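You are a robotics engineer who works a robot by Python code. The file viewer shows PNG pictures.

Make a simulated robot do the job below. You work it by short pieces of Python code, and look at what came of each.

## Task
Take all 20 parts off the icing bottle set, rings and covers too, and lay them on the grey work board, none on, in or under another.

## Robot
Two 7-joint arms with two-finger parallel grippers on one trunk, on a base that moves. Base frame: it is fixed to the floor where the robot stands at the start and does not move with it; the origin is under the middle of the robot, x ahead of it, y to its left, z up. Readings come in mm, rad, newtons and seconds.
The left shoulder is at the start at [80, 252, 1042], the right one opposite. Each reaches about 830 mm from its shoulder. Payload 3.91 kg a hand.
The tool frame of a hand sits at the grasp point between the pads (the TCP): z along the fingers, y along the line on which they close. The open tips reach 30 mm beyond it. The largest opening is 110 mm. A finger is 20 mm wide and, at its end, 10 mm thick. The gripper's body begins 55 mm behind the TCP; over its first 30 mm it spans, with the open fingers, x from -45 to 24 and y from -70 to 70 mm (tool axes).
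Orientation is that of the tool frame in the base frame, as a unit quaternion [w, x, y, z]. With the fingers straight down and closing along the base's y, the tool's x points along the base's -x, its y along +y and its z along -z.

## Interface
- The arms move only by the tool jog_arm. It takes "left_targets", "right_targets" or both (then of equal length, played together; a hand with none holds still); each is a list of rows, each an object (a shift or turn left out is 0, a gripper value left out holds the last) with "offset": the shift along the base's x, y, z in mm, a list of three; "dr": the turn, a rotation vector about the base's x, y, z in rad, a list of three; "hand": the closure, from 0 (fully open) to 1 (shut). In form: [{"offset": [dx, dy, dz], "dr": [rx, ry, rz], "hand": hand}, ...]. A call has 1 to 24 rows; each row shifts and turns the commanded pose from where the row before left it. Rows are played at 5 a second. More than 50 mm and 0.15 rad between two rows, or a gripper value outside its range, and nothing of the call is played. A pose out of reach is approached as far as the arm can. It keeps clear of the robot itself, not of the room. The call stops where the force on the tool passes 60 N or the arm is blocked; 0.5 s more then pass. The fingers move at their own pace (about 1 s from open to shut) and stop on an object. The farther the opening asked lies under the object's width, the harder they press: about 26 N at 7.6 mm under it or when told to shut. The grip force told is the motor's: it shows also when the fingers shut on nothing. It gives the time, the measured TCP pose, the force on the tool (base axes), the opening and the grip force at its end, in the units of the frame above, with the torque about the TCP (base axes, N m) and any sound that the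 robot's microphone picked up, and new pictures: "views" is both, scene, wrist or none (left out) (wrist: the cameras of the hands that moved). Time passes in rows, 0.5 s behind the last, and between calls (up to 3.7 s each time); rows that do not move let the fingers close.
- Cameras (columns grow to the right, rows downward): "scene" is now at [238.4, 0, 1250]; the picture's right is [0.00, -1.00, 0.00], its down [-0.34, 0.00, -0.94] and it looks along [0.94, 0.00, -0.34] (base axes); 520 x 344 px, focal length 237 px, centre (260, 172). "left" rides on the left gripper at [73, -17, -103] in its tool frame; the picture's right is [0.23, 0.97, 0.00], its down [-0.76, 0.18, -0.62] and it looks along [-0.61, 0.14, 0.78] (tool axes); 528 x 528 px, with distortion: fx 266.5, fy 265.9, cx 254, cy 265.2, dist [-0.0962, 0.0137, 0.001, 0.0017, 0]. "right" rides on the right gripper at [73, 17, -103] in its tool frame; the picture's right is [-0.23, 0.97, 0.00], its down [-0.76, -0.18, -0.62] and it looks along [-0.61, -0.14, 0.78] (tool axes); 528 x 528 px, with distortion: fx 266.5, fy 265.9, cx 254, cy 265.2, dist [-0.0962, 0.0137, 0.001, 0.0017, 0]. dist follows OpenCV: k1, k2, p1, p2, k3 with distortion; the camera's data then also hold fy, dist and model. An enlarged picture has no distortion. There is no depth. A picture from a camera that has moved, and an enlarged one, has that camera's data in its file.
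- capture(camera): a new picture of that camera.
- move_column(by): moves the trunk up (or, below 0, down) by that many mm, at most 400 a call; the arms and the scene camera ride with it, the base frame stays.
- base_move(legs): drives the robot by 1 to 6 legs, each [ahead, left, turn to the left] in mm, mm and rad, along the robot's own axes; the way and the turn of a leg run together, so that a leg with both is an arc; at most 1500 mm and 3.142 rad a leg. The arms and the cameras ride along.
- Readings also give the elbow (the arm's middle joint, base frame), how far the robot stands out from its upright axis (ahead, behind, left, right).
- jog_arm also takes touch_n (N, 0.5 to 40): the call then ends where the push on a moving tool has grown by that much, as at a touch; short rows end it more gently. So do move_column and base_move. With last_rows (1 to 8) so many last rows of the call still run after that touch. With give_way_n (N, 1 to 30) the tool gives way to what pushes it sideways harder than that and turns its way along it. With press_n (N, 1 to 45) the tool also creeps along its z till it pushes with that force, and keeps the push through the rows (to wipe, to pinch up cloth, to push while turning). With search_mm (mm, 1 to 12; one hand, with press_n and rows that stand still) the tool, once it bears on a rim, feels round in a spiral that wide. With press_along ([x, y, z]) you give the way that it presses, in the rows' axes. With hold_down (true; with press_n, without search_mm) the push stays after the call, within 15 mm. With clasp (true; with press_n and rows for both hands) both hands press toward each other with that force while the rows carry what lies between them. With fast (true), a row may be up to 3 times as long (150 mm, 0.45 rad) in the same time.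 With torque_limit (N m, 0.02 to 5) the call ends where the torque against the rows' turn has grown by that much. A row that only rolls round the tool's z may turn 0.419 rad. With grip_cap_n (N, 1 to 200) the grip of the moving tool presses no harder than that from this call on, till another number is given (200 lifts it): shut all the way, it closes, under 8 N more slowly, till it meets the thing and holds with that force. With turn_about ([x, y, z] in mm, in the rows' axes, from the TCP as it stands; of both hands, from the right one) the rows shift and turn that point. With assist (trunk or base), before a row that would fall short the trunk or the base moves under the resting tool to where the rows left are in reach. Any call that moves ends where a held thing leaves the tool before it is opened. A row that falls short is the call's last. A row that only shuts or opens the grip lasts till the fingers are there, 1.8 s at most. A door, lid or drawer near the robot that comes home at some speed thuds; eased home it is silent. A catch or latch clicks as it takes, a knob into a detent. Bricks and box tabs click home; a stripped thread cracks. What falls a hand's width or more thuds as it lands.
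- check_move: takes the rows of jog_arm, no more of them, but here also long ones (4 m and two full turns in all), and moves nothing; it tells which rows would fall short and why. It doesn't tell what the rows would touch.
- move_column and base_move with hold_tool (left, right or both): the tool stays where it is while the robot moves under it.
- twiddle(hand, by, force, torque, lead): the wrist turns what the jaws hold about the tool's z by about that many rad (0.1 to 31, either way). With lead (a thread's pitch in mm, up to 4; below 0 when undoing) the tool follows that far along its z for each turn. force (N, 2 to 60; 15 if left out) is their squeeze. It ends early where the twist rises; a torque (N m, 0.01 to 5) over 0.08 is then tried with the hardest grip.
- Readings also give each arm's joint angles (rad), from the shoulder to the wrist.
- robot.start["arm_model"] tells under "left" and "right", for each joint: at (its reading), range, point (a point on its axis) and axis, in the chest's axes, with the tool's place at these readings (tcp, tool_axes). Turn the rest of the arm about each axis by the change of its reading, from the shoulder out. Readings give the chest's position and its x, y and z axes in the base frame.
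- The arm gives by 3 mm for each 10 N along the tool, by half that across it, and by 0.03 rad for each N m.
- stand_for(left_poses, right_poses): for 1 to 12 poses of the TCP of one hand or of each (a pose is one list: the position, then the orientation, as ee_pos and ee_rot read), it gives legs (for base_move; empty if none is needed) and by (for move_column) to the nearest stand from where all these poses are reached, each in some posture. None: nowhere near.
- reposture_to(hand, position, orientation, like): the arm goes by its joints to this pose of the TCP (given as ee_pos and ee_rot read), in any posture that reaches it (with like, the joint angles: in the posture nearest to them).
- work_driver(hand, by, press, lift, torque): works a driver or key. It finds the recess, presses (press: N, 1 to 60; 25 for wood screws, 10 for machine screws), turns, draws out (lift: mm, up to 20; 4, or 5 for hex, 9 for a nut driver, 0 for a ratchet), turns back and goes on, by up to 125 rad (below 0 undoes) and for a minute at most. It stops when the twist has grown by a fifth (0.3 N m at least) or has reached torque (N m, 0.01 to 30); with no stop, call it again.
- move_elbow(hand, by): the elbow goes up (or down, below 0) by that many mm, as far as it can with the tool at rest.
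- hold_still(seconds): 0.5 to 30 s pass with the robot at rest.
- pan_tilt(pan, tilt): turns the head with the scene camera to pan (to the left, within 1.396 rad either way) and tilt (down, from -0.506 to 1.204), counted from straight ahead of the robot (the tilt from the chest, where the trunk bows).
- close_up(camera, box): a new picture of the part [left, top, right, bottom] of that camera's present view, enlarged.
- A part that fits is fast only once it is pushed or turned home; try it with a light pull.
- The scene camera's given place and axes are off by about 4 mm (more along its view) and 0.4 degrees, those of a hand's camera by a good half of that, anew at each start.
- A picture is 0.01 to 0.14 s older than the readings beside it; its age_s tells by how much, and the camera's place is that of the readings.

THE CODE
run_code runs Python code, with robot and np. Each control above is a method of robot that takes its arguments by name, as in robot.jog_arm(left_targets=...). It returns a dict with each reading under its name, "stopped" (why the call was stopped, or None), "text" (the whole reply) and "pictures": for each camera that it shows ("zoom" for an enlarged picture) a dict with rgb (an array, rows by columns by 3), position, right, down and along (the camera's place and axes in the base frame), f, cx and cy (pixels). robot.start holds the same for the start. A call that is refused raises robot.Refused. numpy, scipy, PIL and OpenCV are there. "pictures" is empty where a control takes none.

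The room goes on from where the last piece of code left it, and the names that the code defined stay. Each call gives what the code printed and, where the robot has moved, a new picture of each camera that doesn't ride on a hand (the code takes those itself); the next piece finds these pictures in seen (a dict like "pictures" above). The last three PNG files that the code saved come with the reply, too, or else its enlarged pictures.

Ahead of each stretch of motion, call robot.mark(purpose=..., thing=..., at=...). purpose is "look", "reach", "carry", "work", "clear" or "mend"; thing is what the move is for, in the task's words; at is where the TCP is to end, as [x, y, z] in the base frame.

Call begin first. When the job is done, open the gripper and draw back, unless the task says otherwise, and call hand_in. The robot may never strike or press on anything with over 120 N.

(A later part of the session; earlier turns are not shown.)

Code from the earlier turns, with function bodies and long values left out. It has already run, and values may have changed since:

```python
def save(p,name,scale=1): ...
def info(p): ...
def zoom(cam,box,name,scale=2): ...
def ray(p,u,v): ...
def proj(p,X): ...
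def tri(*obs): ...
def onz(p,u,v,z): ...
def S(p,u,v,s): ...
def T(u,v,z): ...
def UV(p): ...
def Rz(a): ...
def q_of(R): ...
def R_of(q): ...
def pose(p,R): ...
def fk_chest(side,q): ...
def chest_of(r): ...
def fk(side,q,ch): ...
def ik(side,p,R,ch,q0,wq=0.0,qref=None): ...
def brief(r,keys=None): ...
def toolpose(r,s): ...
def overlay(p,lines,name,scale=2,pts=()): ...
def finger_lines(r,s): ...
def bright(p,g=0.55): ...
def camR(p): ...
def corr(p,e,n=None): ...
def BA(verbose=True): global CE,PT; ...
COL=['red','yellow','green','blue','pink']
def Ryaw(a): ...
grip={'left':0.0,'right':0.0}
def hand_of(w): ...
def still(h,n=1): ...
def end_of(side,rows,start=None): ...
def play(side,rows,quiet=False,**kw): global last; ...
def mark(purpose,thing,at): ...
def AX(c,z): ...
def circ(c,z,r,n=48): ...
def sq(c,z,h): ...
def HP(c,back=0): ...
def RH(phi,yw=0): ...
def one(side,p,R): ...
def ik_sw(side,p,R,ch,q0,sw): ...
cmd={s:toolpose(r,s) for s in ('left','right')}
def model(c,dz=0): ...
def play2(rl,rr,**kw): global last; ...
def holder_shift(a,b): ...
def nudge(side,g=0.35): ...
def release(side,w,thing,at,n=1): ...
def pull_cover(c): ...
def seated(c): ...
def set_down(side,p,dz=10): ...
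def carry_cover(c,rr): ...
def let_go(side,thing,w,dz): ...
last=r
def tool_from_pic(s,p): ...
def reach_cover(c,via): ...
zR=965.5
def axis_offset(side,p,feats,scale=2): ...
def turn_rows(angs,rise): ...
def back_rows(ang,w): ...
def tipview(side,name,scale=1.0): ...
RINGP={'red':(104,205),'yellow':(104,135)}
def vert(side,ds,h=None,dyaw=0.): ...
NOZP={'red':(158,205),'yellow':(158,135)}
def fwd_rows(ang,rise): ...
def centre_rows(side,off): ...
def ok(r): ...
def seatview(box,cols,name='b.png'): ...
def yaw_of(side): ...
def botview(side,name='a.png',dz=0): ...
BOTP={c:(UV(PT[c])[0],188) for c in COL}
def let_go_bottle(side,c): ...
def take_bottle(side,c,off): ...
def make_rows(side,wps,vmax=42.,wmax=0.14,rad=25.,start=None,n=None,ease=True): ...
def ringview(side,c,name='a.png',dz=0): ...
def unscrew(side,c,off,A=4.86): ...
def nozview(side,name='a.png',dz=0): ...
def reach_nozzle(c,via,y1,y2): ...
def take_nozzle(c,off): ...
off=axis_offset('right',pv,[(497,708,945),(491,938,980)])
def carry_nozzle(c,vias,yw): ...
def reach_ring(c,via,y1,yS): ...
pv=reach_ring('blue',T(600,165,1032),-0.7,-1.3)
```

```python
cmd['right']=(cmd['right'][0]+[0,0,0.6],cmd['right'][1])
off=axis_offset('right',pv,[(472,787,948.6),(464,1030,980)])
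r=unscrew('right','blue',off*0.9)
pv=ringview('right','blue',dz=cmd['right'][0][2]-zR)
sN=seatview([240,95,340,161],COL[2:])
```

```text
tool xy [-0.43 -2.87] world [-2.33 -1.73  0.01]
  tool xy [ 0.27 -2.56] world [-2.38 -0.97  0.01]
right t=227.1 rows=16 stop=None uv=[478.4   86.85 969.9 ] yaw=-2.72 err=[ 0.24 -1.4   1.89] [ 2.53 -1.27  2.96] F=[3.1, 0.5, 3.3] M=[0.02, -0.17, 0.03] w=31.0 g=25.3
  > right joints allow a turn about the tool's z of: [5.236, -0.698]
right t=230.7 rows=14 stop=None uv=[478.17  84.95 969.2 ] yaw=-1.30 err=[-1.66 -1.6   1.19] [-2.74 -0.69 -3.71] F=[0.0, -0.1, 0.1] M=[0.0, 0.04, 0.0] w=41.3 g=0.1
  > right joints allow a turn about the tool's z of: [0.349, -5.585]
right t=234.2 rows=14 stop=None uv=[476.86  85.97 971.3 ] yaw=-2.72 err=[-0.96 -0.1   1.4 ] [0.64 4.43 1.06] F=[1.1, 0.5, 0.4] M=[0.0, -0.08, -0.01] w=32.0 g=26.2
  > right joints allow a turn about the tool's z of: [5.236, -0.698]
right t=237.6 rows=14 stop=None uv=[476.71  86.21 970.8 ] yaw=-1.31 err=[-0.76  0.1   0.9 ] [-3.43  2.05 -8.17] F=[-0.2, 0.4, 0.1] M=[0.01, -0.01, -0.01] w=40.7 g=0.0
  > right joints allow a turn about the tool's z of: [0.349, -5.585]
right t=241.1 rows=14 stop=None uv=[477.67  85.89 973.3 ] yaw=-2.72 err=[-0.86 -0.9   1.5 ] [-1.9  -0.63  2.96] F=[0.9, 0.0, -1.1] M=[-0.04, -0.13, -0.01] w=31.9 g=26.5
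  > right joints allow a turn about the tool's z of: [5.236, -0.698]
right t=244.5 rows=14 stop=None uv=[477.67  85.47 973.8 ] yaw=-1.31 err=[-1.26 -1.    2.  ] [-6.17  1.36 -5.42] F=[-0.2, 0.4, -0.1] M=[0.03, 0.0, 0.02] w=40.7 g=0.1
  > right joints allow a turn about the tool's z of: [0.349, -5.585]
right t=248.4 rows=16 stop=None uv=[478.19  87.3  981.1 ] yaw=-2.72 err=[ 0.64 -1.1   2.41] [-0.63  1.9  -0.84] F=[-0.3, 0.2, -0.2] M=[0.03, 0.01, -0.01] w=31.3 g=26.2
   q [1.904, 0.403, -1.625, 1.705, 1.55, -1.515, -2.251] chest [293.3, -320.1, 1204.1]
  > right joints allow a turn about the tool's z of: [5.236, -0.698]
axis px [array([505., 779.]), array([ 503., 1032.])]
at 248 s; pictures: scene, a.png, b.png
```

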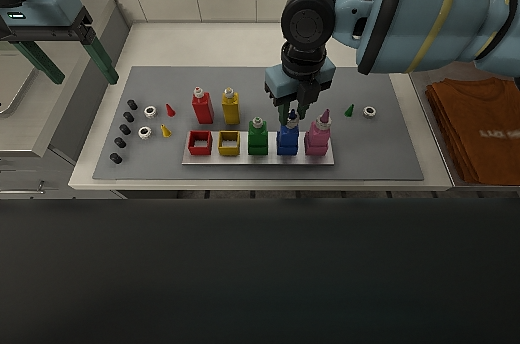

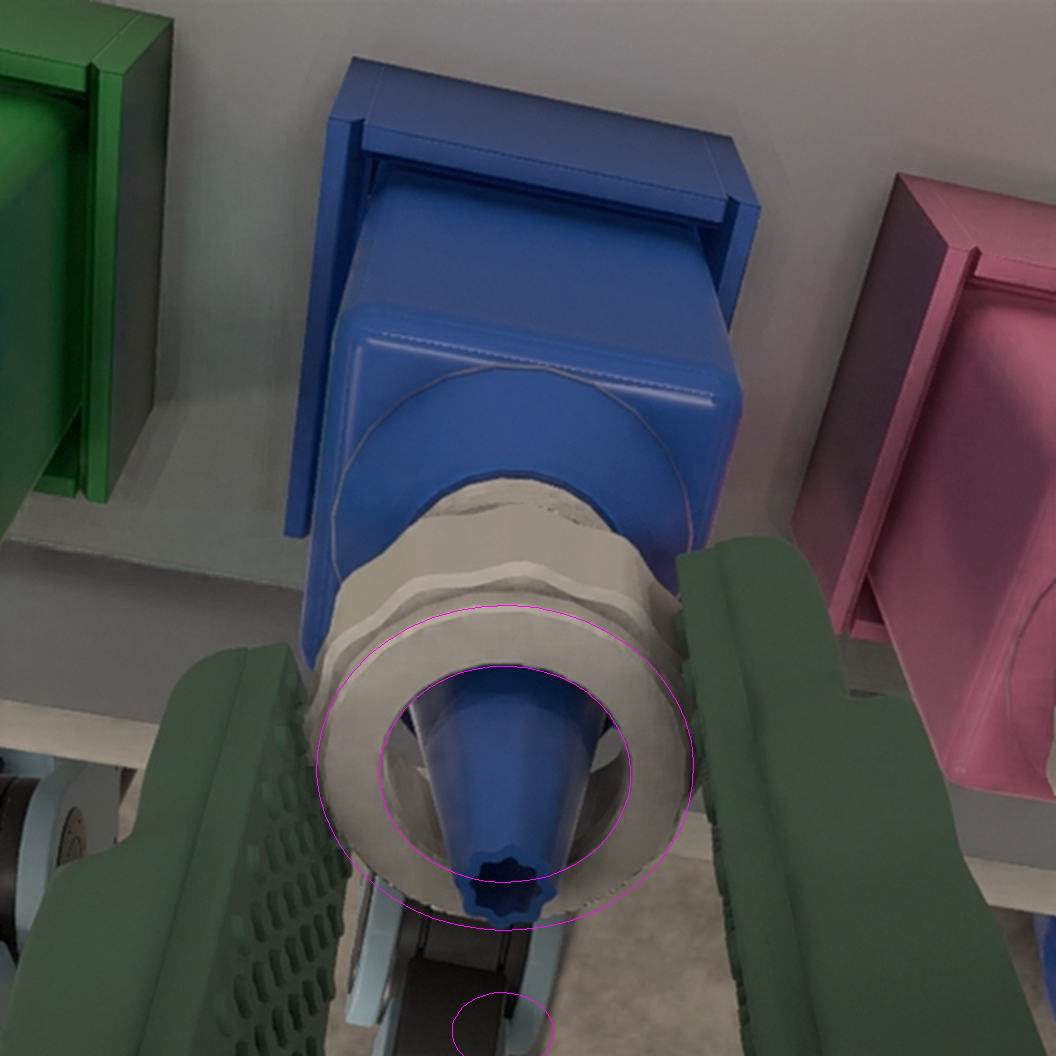

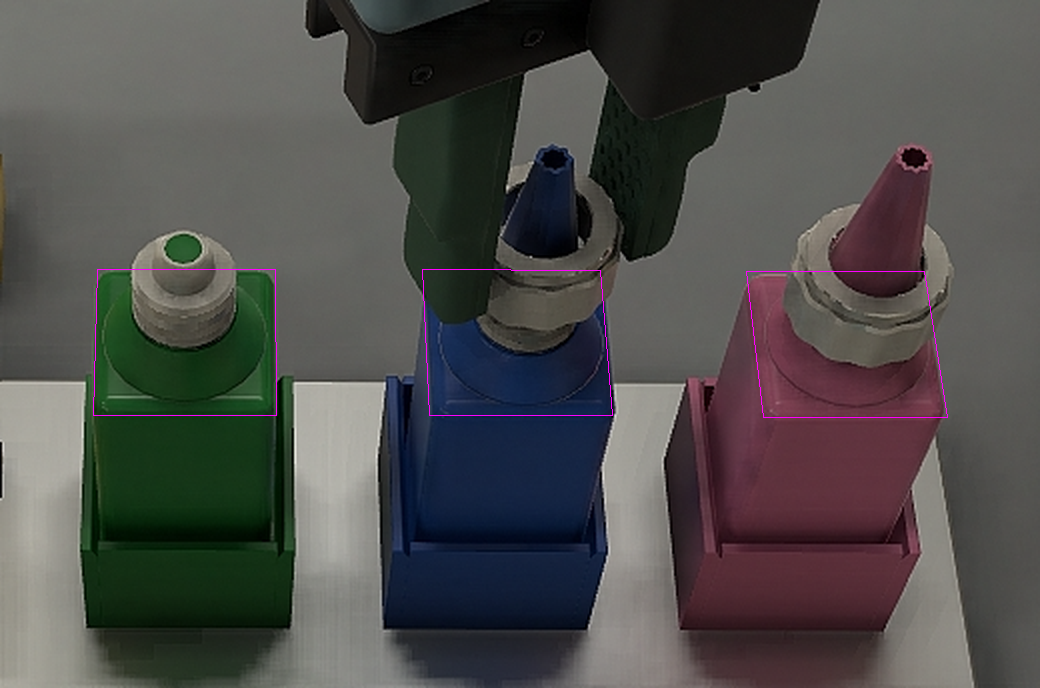

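```python
def carry_ring(c,via,zp=860.0):
    u,v=RINGP[c]; mark('carry',c+' ring',T(u,v,zp))
    lift=vert('right',(8,16,16,8),dyaw=-0.11)
    rr=lift+make_rows('right',[(via,Ryaw(2.55),None),(T(u,v,915),Ryaw(1.9),None),(T(u,v,zp+10),Ryaw(1.75),None)],rad=30,vmax=42,start=end_of('right',lift))+set_down('right',None)
    r=ok(play('right',rr)); zoom('right',[165,120,345,300],'b.png',1.0); return r
r=carry_ring('blue',T(625,115,1024))
```

```text
right t=252.4 rows=18 stop=None uv=[718.8  132.63 861.8 ] yaw=1.75 err=[-2.13 -1.31  1.8 ] [1.1  1.67 0.74] F=[-0.2, -0.1, 0.3] M=[-0.01, 0.0, 0.0] w=31.3 g=26.1
   q [1.717, 0.85, -1.709, 1.555, 1.438, -1.281, -1.012] chest [293.3, -320.2, 1204.3]
  > right joints allow a turn about the tool's z of: [4.014, -1.92]
at 252 s; pictures: scene, b.png
```

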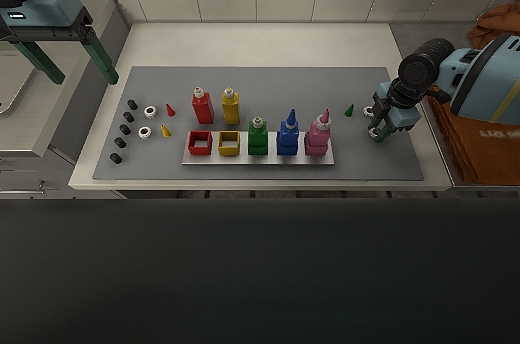

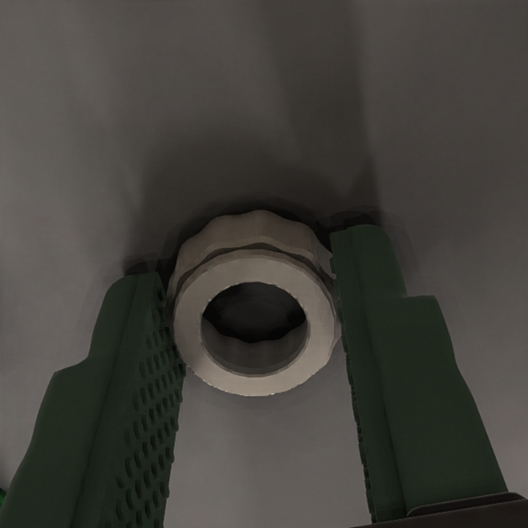

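```python
r=let_go('right','blue ring',44,42)
nudge('right',0.4)
pv=reach_nozzle('blue',T(625,115,1036),1.1,0.3)
```

```text
right t=253.7 rows=3 stop=None uv=[718.98 133.41 904.6 ] yaw=1.75 err=[-1.33 -1.31  2.6 ] [1.1  1.67 0.74] F=[0.0, -0.2, 0.1] M=[-0.02, 0.0, 0.01] w=44.2 g=0.1
  > right joints allow a turn about the tool's z of: [4.014, -1.92]
right t=256.6 rows=12 stop=None uv=[477.12  86.21 980.5 ] yaw=0.30 err=[-0.66 -0.3   2.  ] [-2.45  1.42 -1.46] F=[-0.4, 0.4, -0.6] M=[0.0, 0.03, 0.04] w=32.2 g=0.2
   q [1.923, 0.398, -1.648, 1.698, 1.564, -1.497, 1.011] chest [293.3, -319.9, 1203.7]
  > right joints allow a turn about the tool's z of: [1.92, -4.014]
axis px [array([506., 680.]), array([504., 915.])]
at 257 s; pictures: scene, a.png
```

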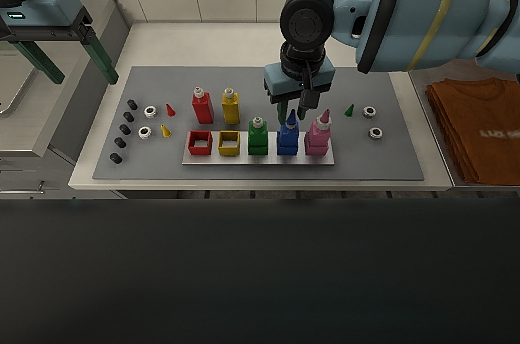

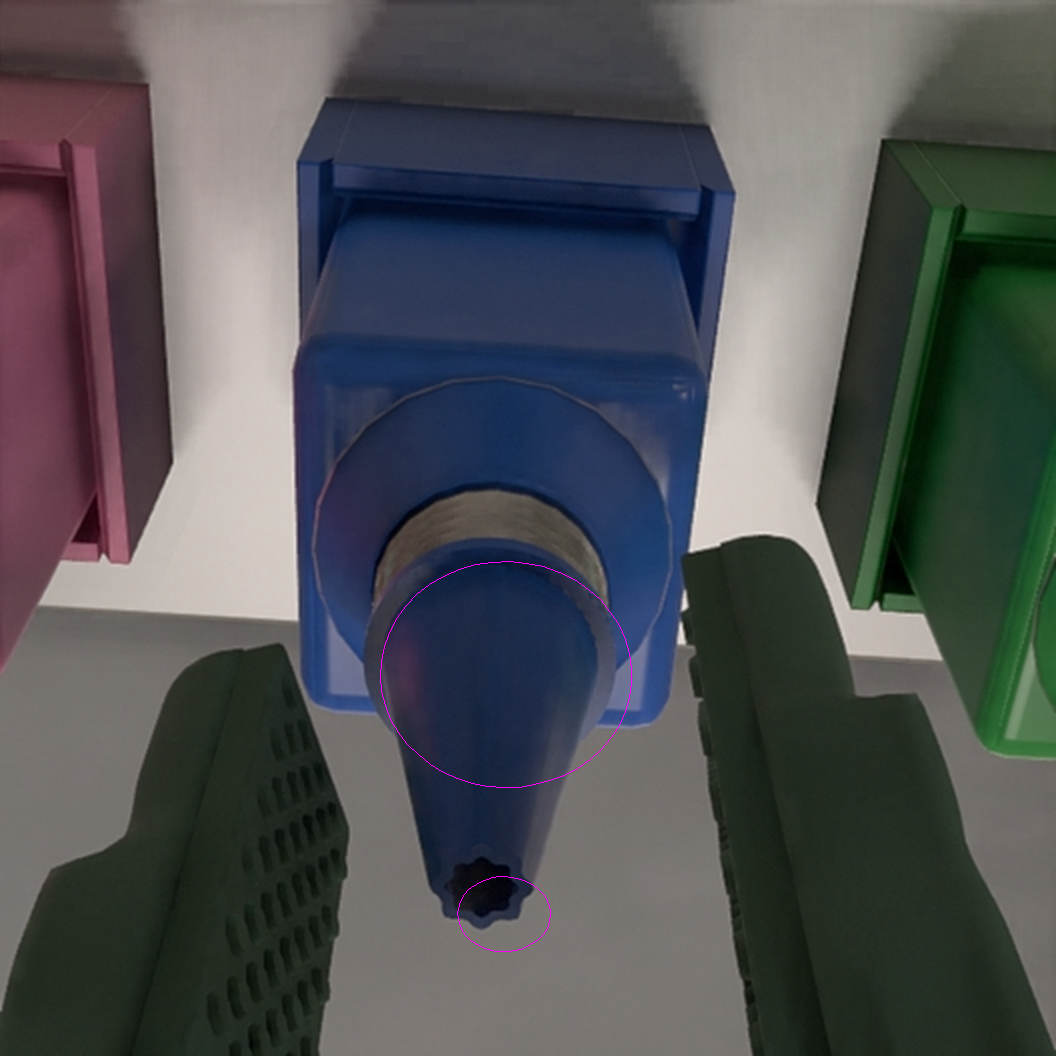

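```python
off=axis_offset('right',pv,[(490,660,945),(482,887,980)])
pv=take_nozzle('blue',off*0.85)
```

```text
tool xy [ 2.19 -0.94] world [-1.44 -1.9   0.01]
  tool xy [ 2.71 -0.94] world [-1.89 -2.15  0.01]
right t=258.6 rows=7 stop=None uv=[ 477.77   84.53 1010.3 ] yaw=0.30 err=[-1.88 -0.96  1.79] [ 0.   -0.   -1.46] F=[-0.7, 0.5, 0.4] M=[0.03, 0.0, 0.0] w=16.3 g=25.9
   q [1.962, 0.407, -1.609, 1.716, 1.606, -1.545, 1.016] chest [293.3, -320.2, 1203.7]
  > right joints allow a turn about the tool's z of: [1.92, -4.014]
axis px [array([506., 680.]), array([504., 915.])]
at 259 s; pictures: scene, a.png
```

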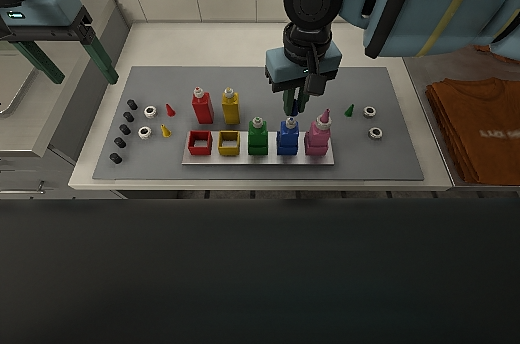

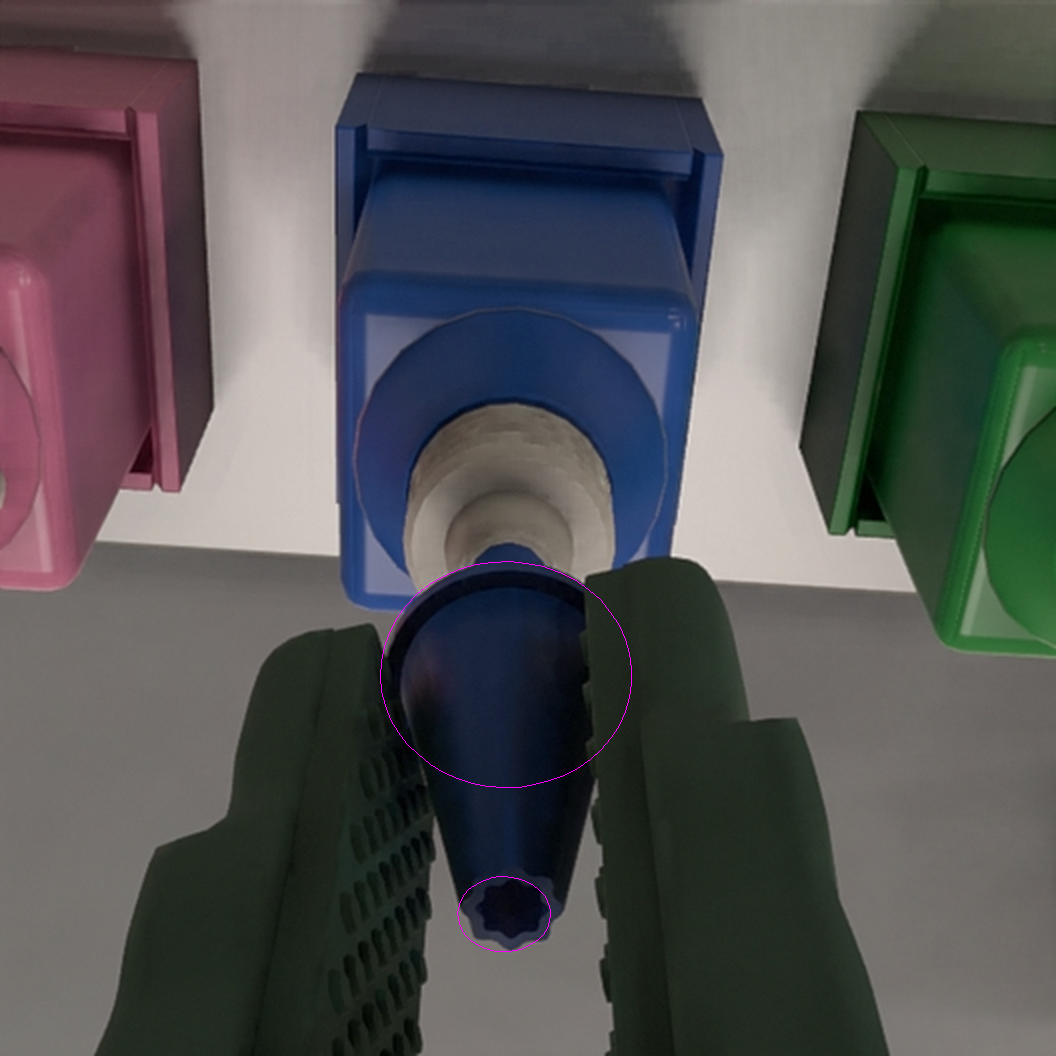

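```python
r=carry_nozzle('blue',[(T(505,132,1028),Ryaw(0.2),None),(T(630,135,1015),Ryaw(0.05),None)],-0.1)
```

```text
right t=261.0 rows=11 stop=None uv=[661.98 133.08 865.6 ] yaw=-0.10 err=[-1.44 -2.35  2.8 ] [-2.   -0.12  0.59] F=[0.1, 0.9, 0.9] M=[0.0, 0.0, -0.01] w=16.3 g=26.4
   q [1.735, 0.74, -1.721, 1.567, 1.431, -1.3, 0.963] chest [293.5, -320.1, 1203.8]
  > right joints allow a turn about the tool's z of: [2.094, -3.84]
at 261 s; pictures: scene, b.png
```

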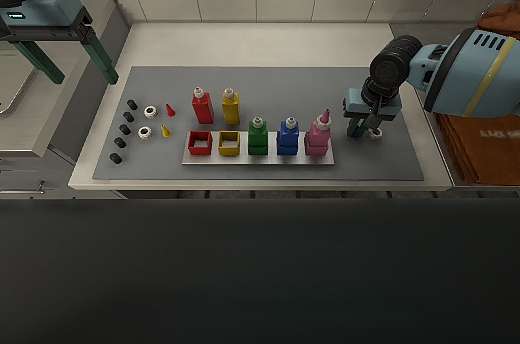

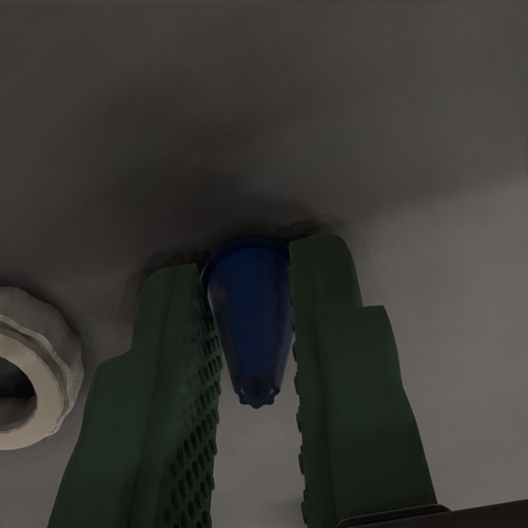

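```python
r=let_go('right','blue nozzle',32,52)
nudge('right',0.4)
pv=reach_ring('pink',T(622,118,1032),-0.65,-1.3)
```

```text
right t=262.3 rows=3 stop=None uv=[660.54 134.43 918.  ] yaw=-0.10 err=[-0.44 -0.65  3.2 ] [-2.12  1.88  0.59] F=[0.0, -0.3, -0.6] M=[-0.01, 0.01, -0.02] w=32.3 g=0.0
  > right joints allow a turn about the tool's z of: [1.92, -3.84]
right t=265.0 rows=10 stop=None uv=[549.8   82.87 966.7 ] yaw=-1.30 err=[-3.36 -1.76  1.2 ] [-3.43  2.05  0.75] F=[-0.1, -0.1, 0.5] M=[0.02, 0.03, -0.02] w=45.0 g=0.1
   q [1.904, 0.597, -1.672, 1.813, 1.531, -1.47, 2.525] chest [293.4, -320.2, 1203.9]
  > right joints allow a turn about the tool's z of: [0.349, -5.411]
axis px [array([505., 779.]), array([ 503., 1032.])]
at 265 s; pictures: scene, a.png
```

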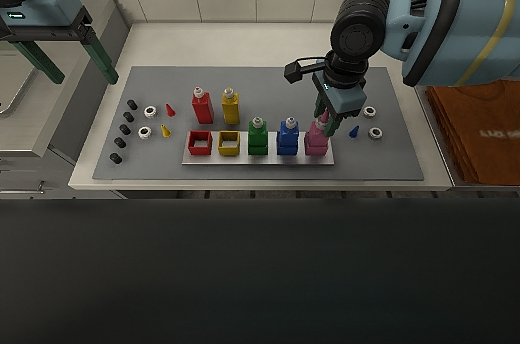

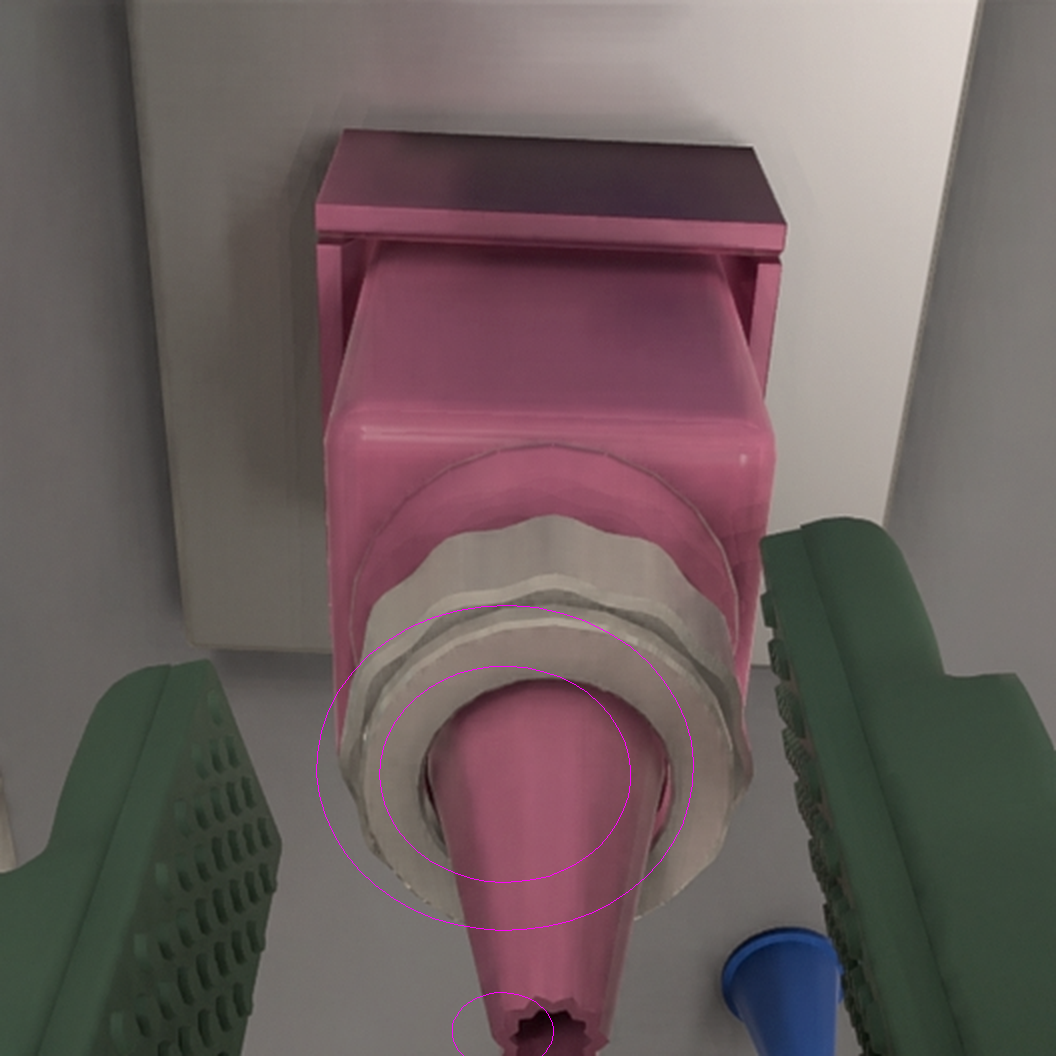

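```python
off=axis_offset('right',pv,[(547,791,948.6),(550,1036,980)])
r=unscrew('right','pink',off*0.9)
pv=ringview('right','pink',dz=cmd['right'][0][2]-zR)
sN=seatview([240,95,340,161],COL[2:])
```

```text
tool xy [-1.82  2.99] world [ 3.5  -0.18 -0.01]
  tool xy [-1.04  2.92] world [ 3.06  0.48 -0.01]
right t=269.2 rows=16 stop=None uv=[551.36  86.1  967.4 ] yaw=-2.72 err=[ 0.14 -2.56 -0.01] [ 4.43  5.68 -1.46] F=[-2.6, 1.1, -2.3] M=[0.12, 0.2, -0.04] w=31.1 g=25.7
  > right joints allow a turn about the tool's z of: [5.236, -0.524]
right t=272.7 rows=14 stop=None uv=[550.91  87.74 967.9 ] yaw=-1.31 err=[ 1.64 -1.76  0.49] [-2.41  3.77 -8.17] F=[-0.3, 0.3, -0.2] M=[-0.04, 0.02, -0.01] w=41.4 g=0.0
  > right joints allow a turn about the tool's z of: [0.349, -5.411]
right t=276.2 rows=14 stop=None uv=[550.8   87.25 970.6 ] yaw=-2.72 err=[ 1.14 -1.76  1.3 ] [5.07 3.79 1.06] F=[-0.7, 0.9, -0.1] M=[0.06, 0.11, 0.0] w=31.6 g=26.1
  > right joints allow a turn about the tool's z of: [5.236, -0.524]
right t=279.7 rows=14 stop=None uv=[550.58  87.2  970.8 ] yaw=-1.30 err=[ 1.04 -1.56  1.5 ] [-1.72  1.03 -3.71] F=[-0.4, 0.4, 1.3] M=[0.03, 0.0, 0.03] w=40.7 g=0.0
  > right joints allow a turn about the tool's z of: [0.349, -5.411]
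right t=283.1 rows=14 stop=None uv=[550.07  87.63 973.4 ] yaw=-2.72 err=[ 1.34 -0.96  2.2 ] [2.54 5.06 5.49] F=[0.5, 1.2, -0.3] M=[0.14, 0.01, -0.01] w=32.0 g=26.1
  > right joints allow a turn about the tool's z of: [5.236, -0.524]
right t=286.6 rows=14 stop=None uv=[550.21  88.72 972.7 ] yaw=-1.30 err=[ 2.44 -0.86  1.5 ] [-1.72  1.03 -0.97] F=[-0.2, 0.4, -0.1] M=[0.0, 0.02, -0.01] w=40.7 g=0.0
  > right joints allow a turn about the tool's z of: [0.349, -5.411]
right t=290.4 rows=16 stop=None uv=[551.15  87.89 979.7 ] yaw=-2.72 err=[ 1.84 -1.96  1.61] [-1.26  3.8  -0.84] F=[0.1, -0.2, -0.1] M=[0.01, 0.01, -0.01] w=31.5 g=25.7
   q [1.944, 0.597, -1.684, 1.801, 1.573, -1.471, -2.351] chest [295.0, -318.5, 1203.8]
  > right joints allow a turn about the tool's z of: [5.236, -0.524]
axis px [array([505., 779.]), array([ 503., 1032.])]
at 290 s; pictures: scene, a.png, b.png
```

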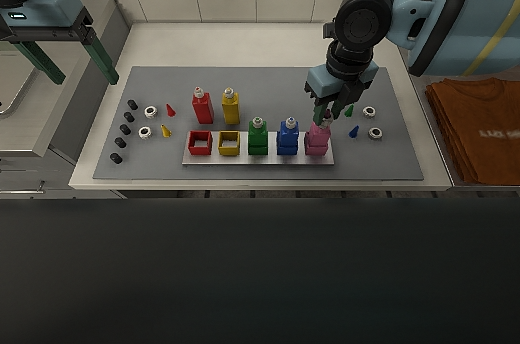

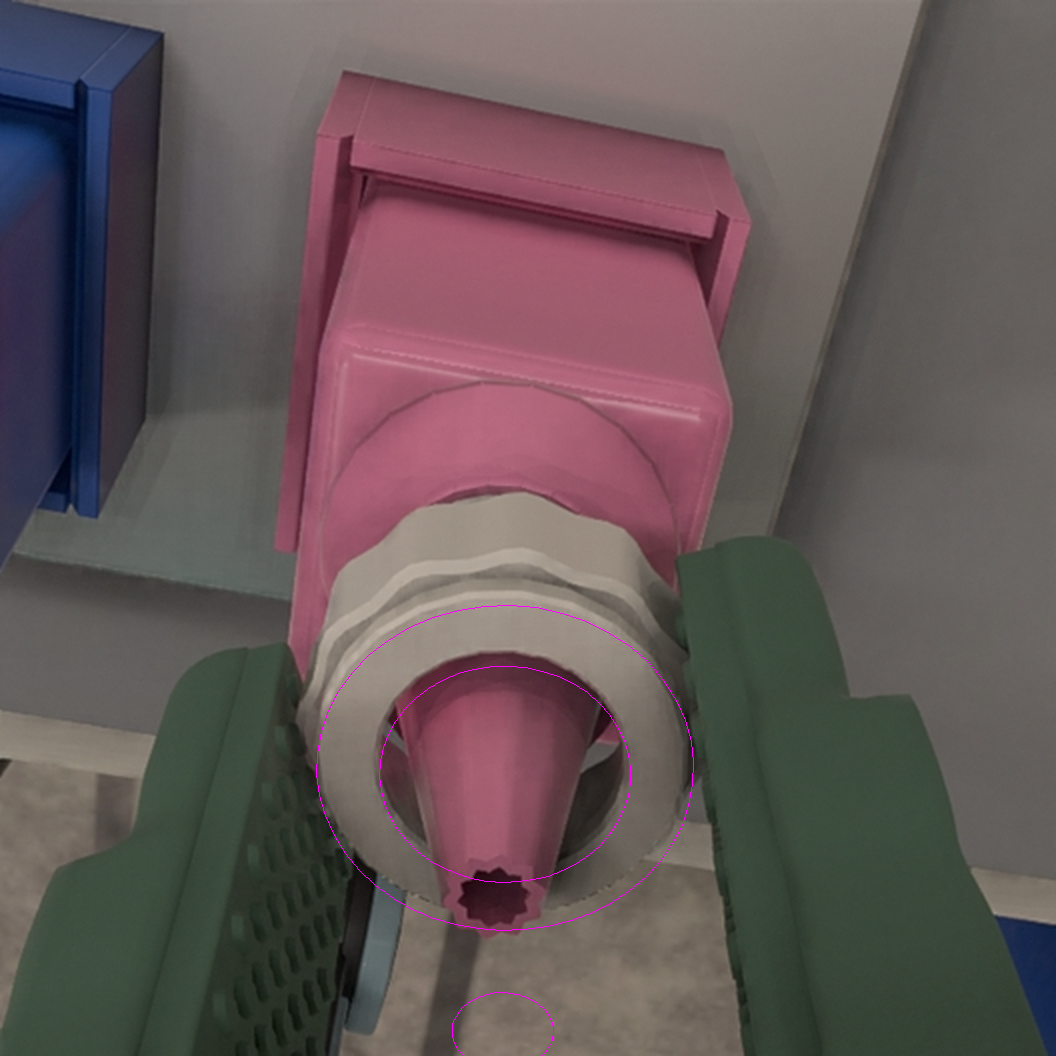

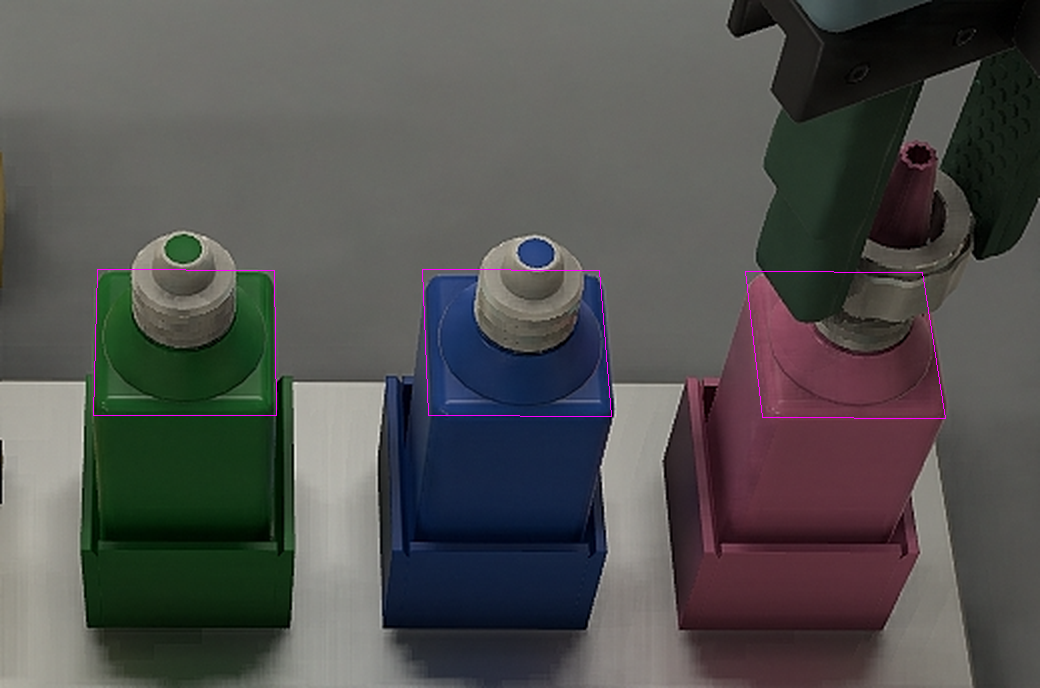

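```python
r=carry_ring('pink',T(640,78,1022),zp=860.3)
sN=zoom('scene',[240,90,430,200],'c.png',2)
```

```text
right t=294.3 rows=18 stop=None uv=[719.65  64.43 862.5 ] yaw=1.75 err=[-0.19 -1.74  2.2 ] [-1.1  -1.67  0.74] F=[0.4, -0.2, 0.0] M=[-0.02, 0.01, 0.01] w=31.5 g=25.8
   q [1.763, 0.997, -1.81, 1.847, 1.375, -1.241, -0.848] chest [295.3, -318.4, 1203.5]
  > right joints allow a turn about the tool's z of: [3.84, -2.094]
at 294 s; pictures: scene, b.png, c.png
```

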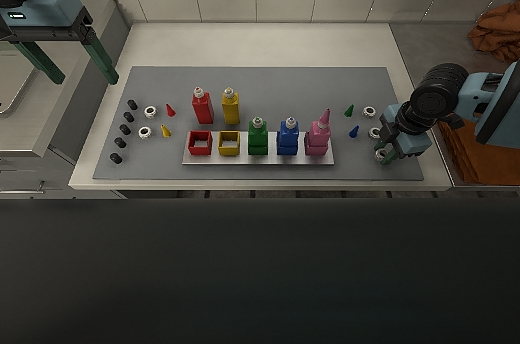

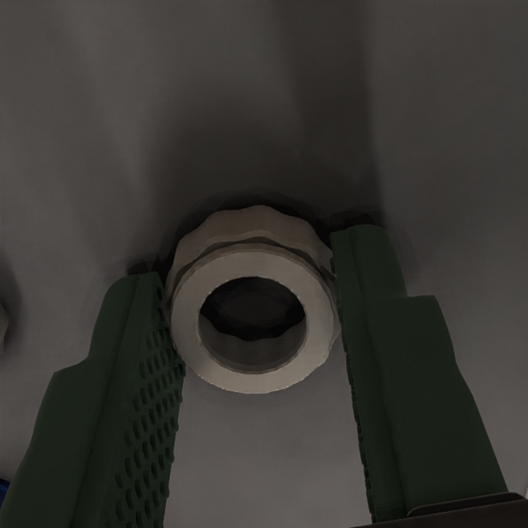

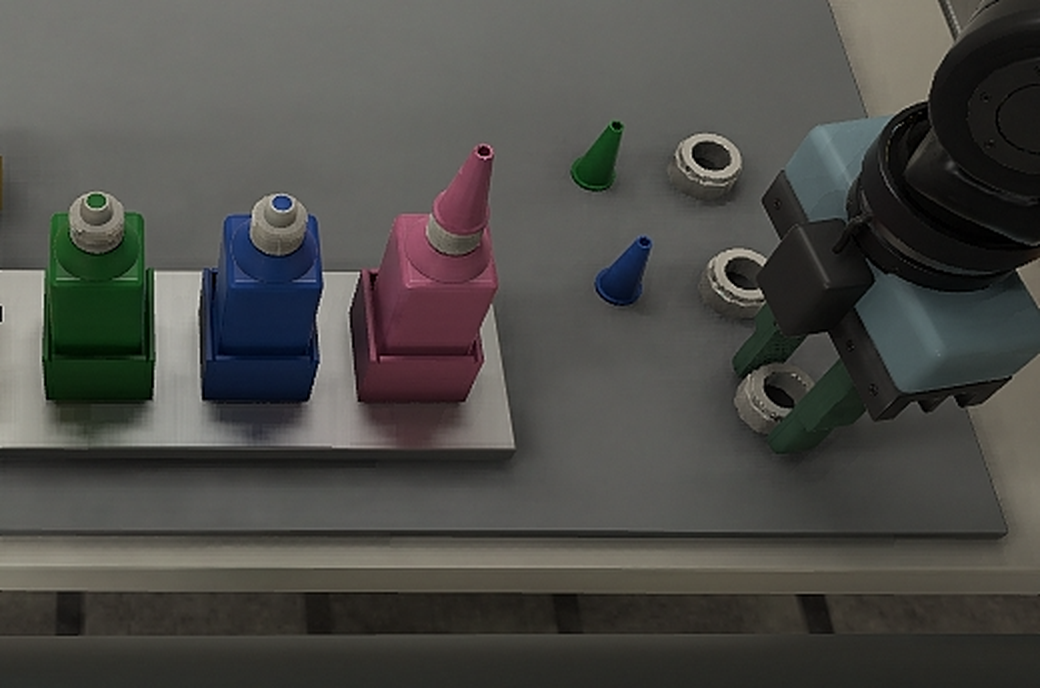

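```python
r=let_go('right','pink ring',44,42)
cmd['right']=(cmd['right'][0]+[0,0,0.6],cmd['right'][1])
pv=reach_nozzle('pink',T(630,78,1036),1.1,0.3)
```

```text
right t=295.6 rows=3 stop=None uv=[719.65  64.84 905.2 ] yaw=1.75 err=[ 0.21 -1.64  2.9 ] [-0.54 -4.44  0.74] F=[-0.2, -0.5, -0.8] M=[-0.01, 0.0, 0.01] w=44.3 g=0.1
  > right joints allow a turn about the tool's z of: [3.84, -2.094]
right t=298.5 rows=12 stop=None uv=[551.37  86.61 979.9 ] yaw=0.30 err=[ 0.64 -2.46  1.4 ] [ 2.96 -3.35 -3.9 ] F=[0.0, -0.3, 1.0] M=[-0.01, 0.0, 0.03] w=32.0 g=0.1
   q [1.974, 0.604, -1.709, 1.817, 1.581, -1.45, 0.92] chest [294.6, -318.6, 1201.0]
  > right joints allow a turn about the tool's z of: [2.094, -3.84]
axis px [array([506., 680.]), array([504., 915.])]
at 299 s; pictures: scene, a.png
```

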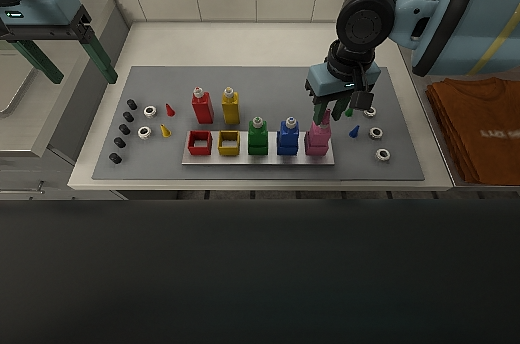

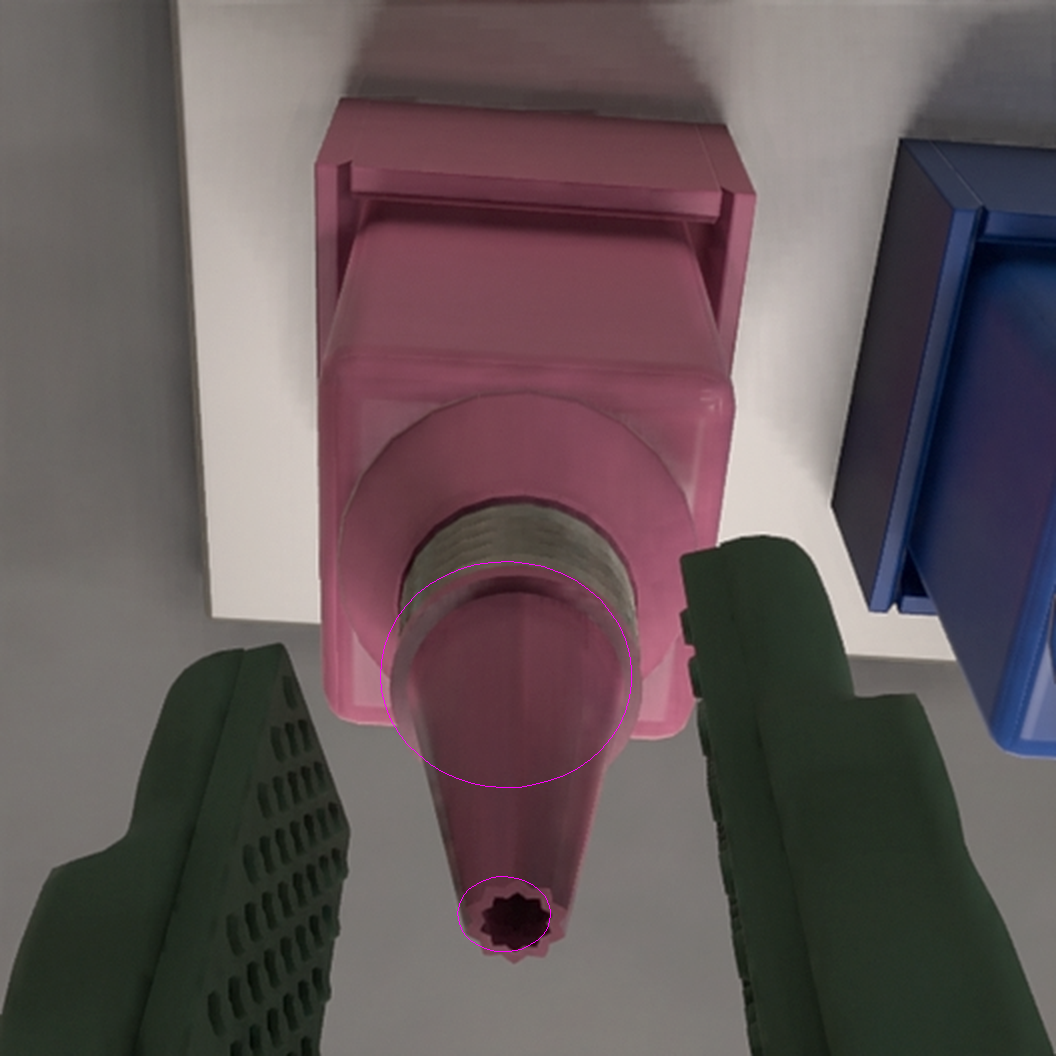

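```python
off=axis_offset('right',pv,[(515,686,945),(516,921,980)])
pv=take_nozzle('pink',off)
assert 15<last['right_width']<18 and last['right_ft_force'][2]>-1.0, 'check grip'
r=carry_nozzle('pink',[(T(635,70,1010),Ryaw(0.15),None)],0.0)
```

```text
tool xy [-0.76  0.59] world [0.37 0.89 0.  ]
  tool xy [-0.72  0.71] world [0.27 0.97 0.  ]
right t=300.8 rows=7 stop=None uv=[ 551.54   86.88 1010.1 ] yaw=0.30 err=[ 0.87 -2.74  1.59] [ 2.96 -3.35 -3.9 ] F=[-0.9, -0.6, 0.0] M=[0.0, -0.03, 0.04] w=16.3 g=25.6
   q [2.016, 0.602, -1.686, 1.812, 1.632, -1.489, 0.913] chest [293.8, -319.4, 1203.8]
  > right joints allow a turn about the tool's z of: [2.094, -3.84]
axis px [array([506., 680.]), array([504., 915.])]
right t=303.0 rows=9 stop=None uv=[662.6   66.57 864.5 ] yaw=0.00 err=[ 2.11 -2.19  1.7 ] [1.99 0.22 2.91] F=[0.4, 0.3, 0.2] M=[0.02, -0.01, 0.02] w=16.3 g=25.7
   q [1.785, 0.862, -1.829, 1.859, 1.375, -1.25, 1.044] chest [294.6, -319.2, 1203.6]
  > right joints allow a turn about the tool's z of: [1.92, -4.014]
at 303 s; pictures: scene, a.png, b.png
```

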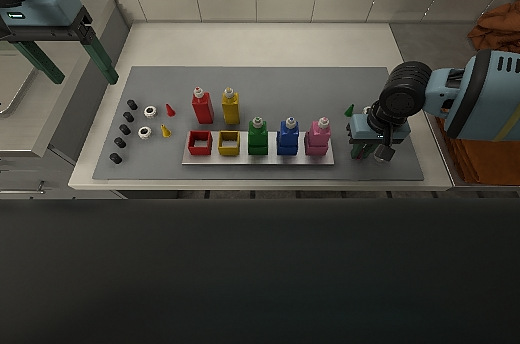

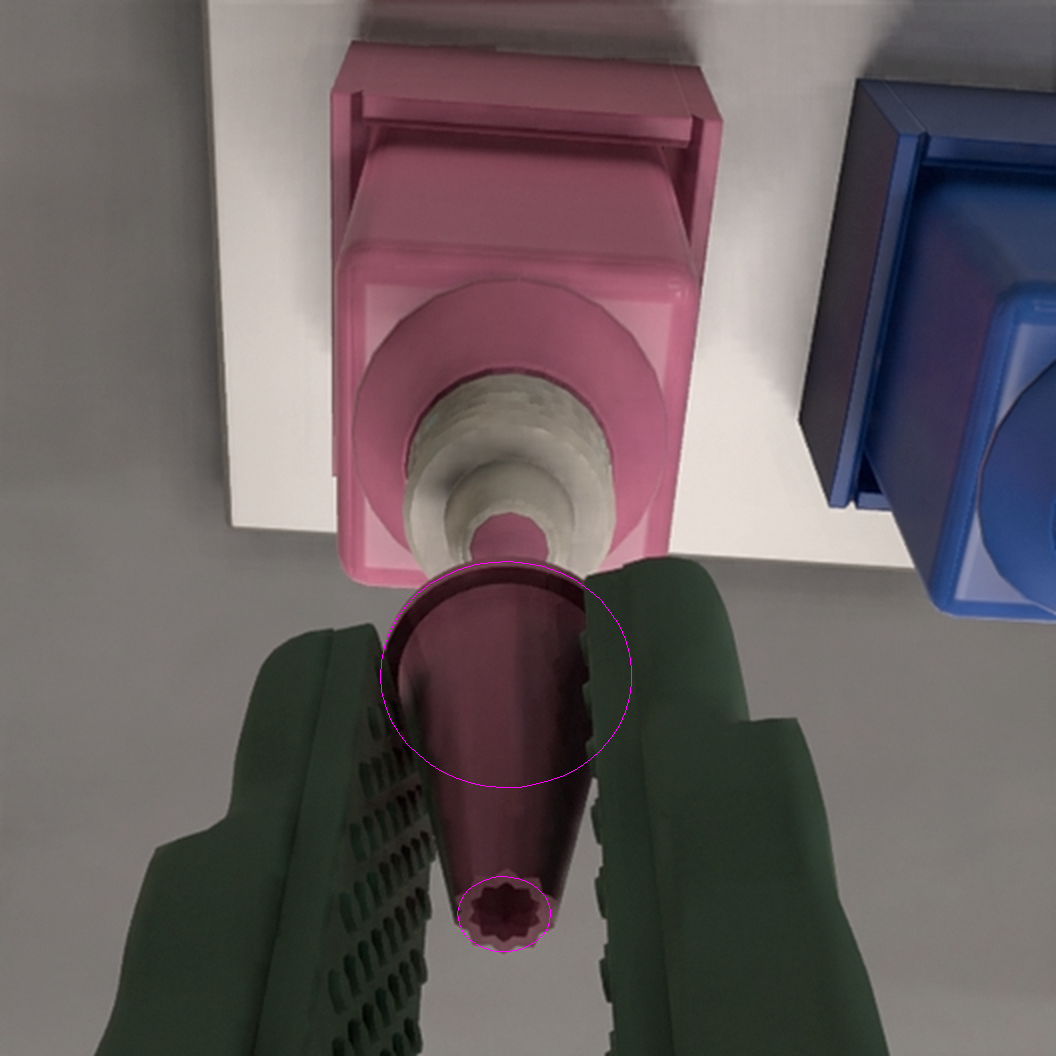

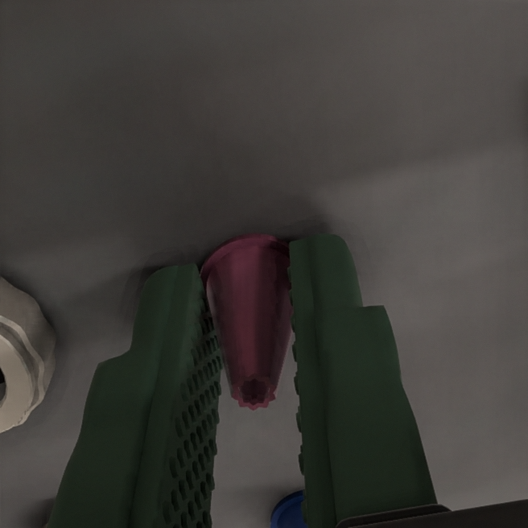

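```python
r=let_go('right','pink nozzle',32,52)
nudge('right',0.4)
zBG=930.
def botview(side,name='a.png',dz=0):
    p=robot.close_up(camera=side,box=[155,115,355,315])['pictures']['zoom']
    tp,tR=tool_from_pic(side,p); zt=cmd[side][0][2]
    M=[np.array([tp+tR.apply([a*19.8,b*19.8,zt-919.3-dz]) for a,b in [(1,1),(1,-1),(-1,-1),(-1,1),(1,1)]]),np.array([tp+tR.apply([17.5*np.cos(a),17.5*np.sin(a),zt-919.5-dz]) for a in np.linspace(0,2*np.pi,49)])]
    overlay(bright(corr(p,CE[side]),.85),M,name,1.6)
    print('axis px',((proj(corr(p,CE[side]),tp+tR.apply([0,0,zt-919.5-dz]))[0]+.5)*1.6-.5).round()); return p
def reach_bottle(c,via):
    mark('reach',c+' bottle',AX(c,zBG))
    rr=make_rows('right',[(via,Ryaw(0),53),(AX(c,1008),None,54),(AX(c,zBG),None,52)],rad=24,vmax=42)
    ok(play('right',rr)); return botview('right')
pv=reach_bottle('pink',T(620,75,1003))
```

```text
right t=304.3 rows=3 stop=None uv=[660.76  66.58 915.2 ] yaw=0.00 err=[ 1.71 -0.39  0.4 ] [1.99 0.22 2.91] F=[0.2, 0.0, -0.5] M=[-0.02, 0.05, 0.01] w=32.3 g=0.0
  > right joints allow a turn about the tool's z of: [1.92, -4.014]
right t=306.0 rows=7 stop=None uv=[550.08  85.88 931.8 ] yaw=0.00 err=[-0.36 -1.36  1.8 ] [ 2.21 -1.77  2.91] F=[-0.4, -0.7, -0.8] M=[0.02, 0.02, 0.03] w=52.1 g=0.1
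   q [1.897, 0.583, -1.756, 1.789, 1.504, -1.379, 1.216] chest [294.4, -319.8, 1202.8]
  > right joints allow a turn about the tool's z of: [1.745, -4.189]
axis px [408. 530.]
at 306 s; pictures: scene, a.png
```

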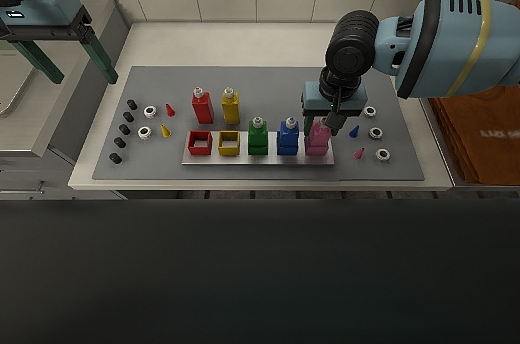

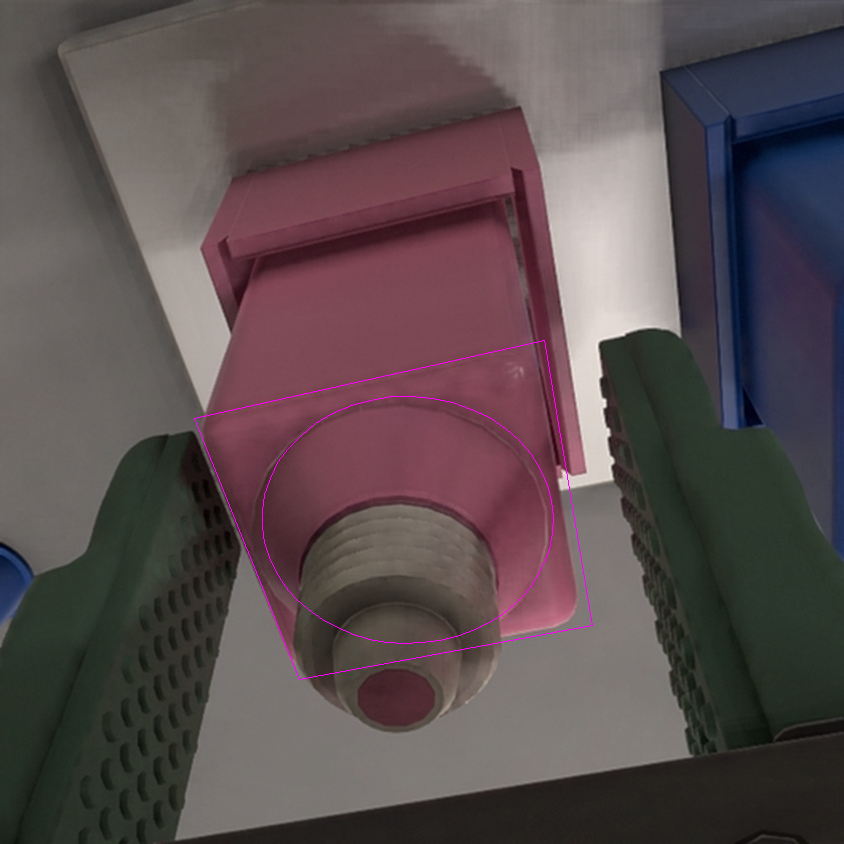

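```python
def take_bottle(side,c,off):
    u,v=BOTP[c]; zp=zBG-12.
    mark('carry',c+' bottle',T(u,v,zp))
    rows=[dict(offset=[float(off[0]),float(off[1]),0.],dr=[0.,0.,0.],hand=hand_of(49)),dict(offset=[0.,0.,0.01],dr=[0.,0.,0.],hand=hand_of(47))]+still(1.0)+vert(side,(5,13,17,12),h=1.0)
    cmd[side]=(cmd[side][0]-off*0.5,cmd[side][1]); grip[side]=1.0
    st=end_of(side,rows)
    rows+=make_rows(side,[(T(u,v,zBG+49),None,None),(T(u,v,zp+8),None,None)],rad=25,vmax=38,start=st)+vert(side,(-5.5,-2.5),h=1.0)
    return ok(play(side,rows))
off=axis_offset('right',pv,[(400,537,919.5)],scale=1.6)
r=take_bottle('right','pink',off)
pv=botview('right',dz=-12)
```

```text
tool xy [-0.72 -1.15] world [ 0.96 -0.96  0.  ]
right t=309.4 rows=14 stop=None uv=[550.53 189.48 920.2 ] yaw=-0.00 err=[ 1.81 -1.32  2.2 ] [ 3.98  0.44 -1.07] F=[0.7, 0.2, -1.6] M=[0.01, 0.0, 0.02] w=39.3 g=25.9
   q [1.852, 0.403, -1.728, 1.285, 1.562, -1.372, 0.895] chest [295.5, -319.0, 1203.5]
  > right joints allow a turn about the tool's z of: [2.094, -3.84]
axis px [408. 530.]
at 309 s; pictures: scene, a.png
```

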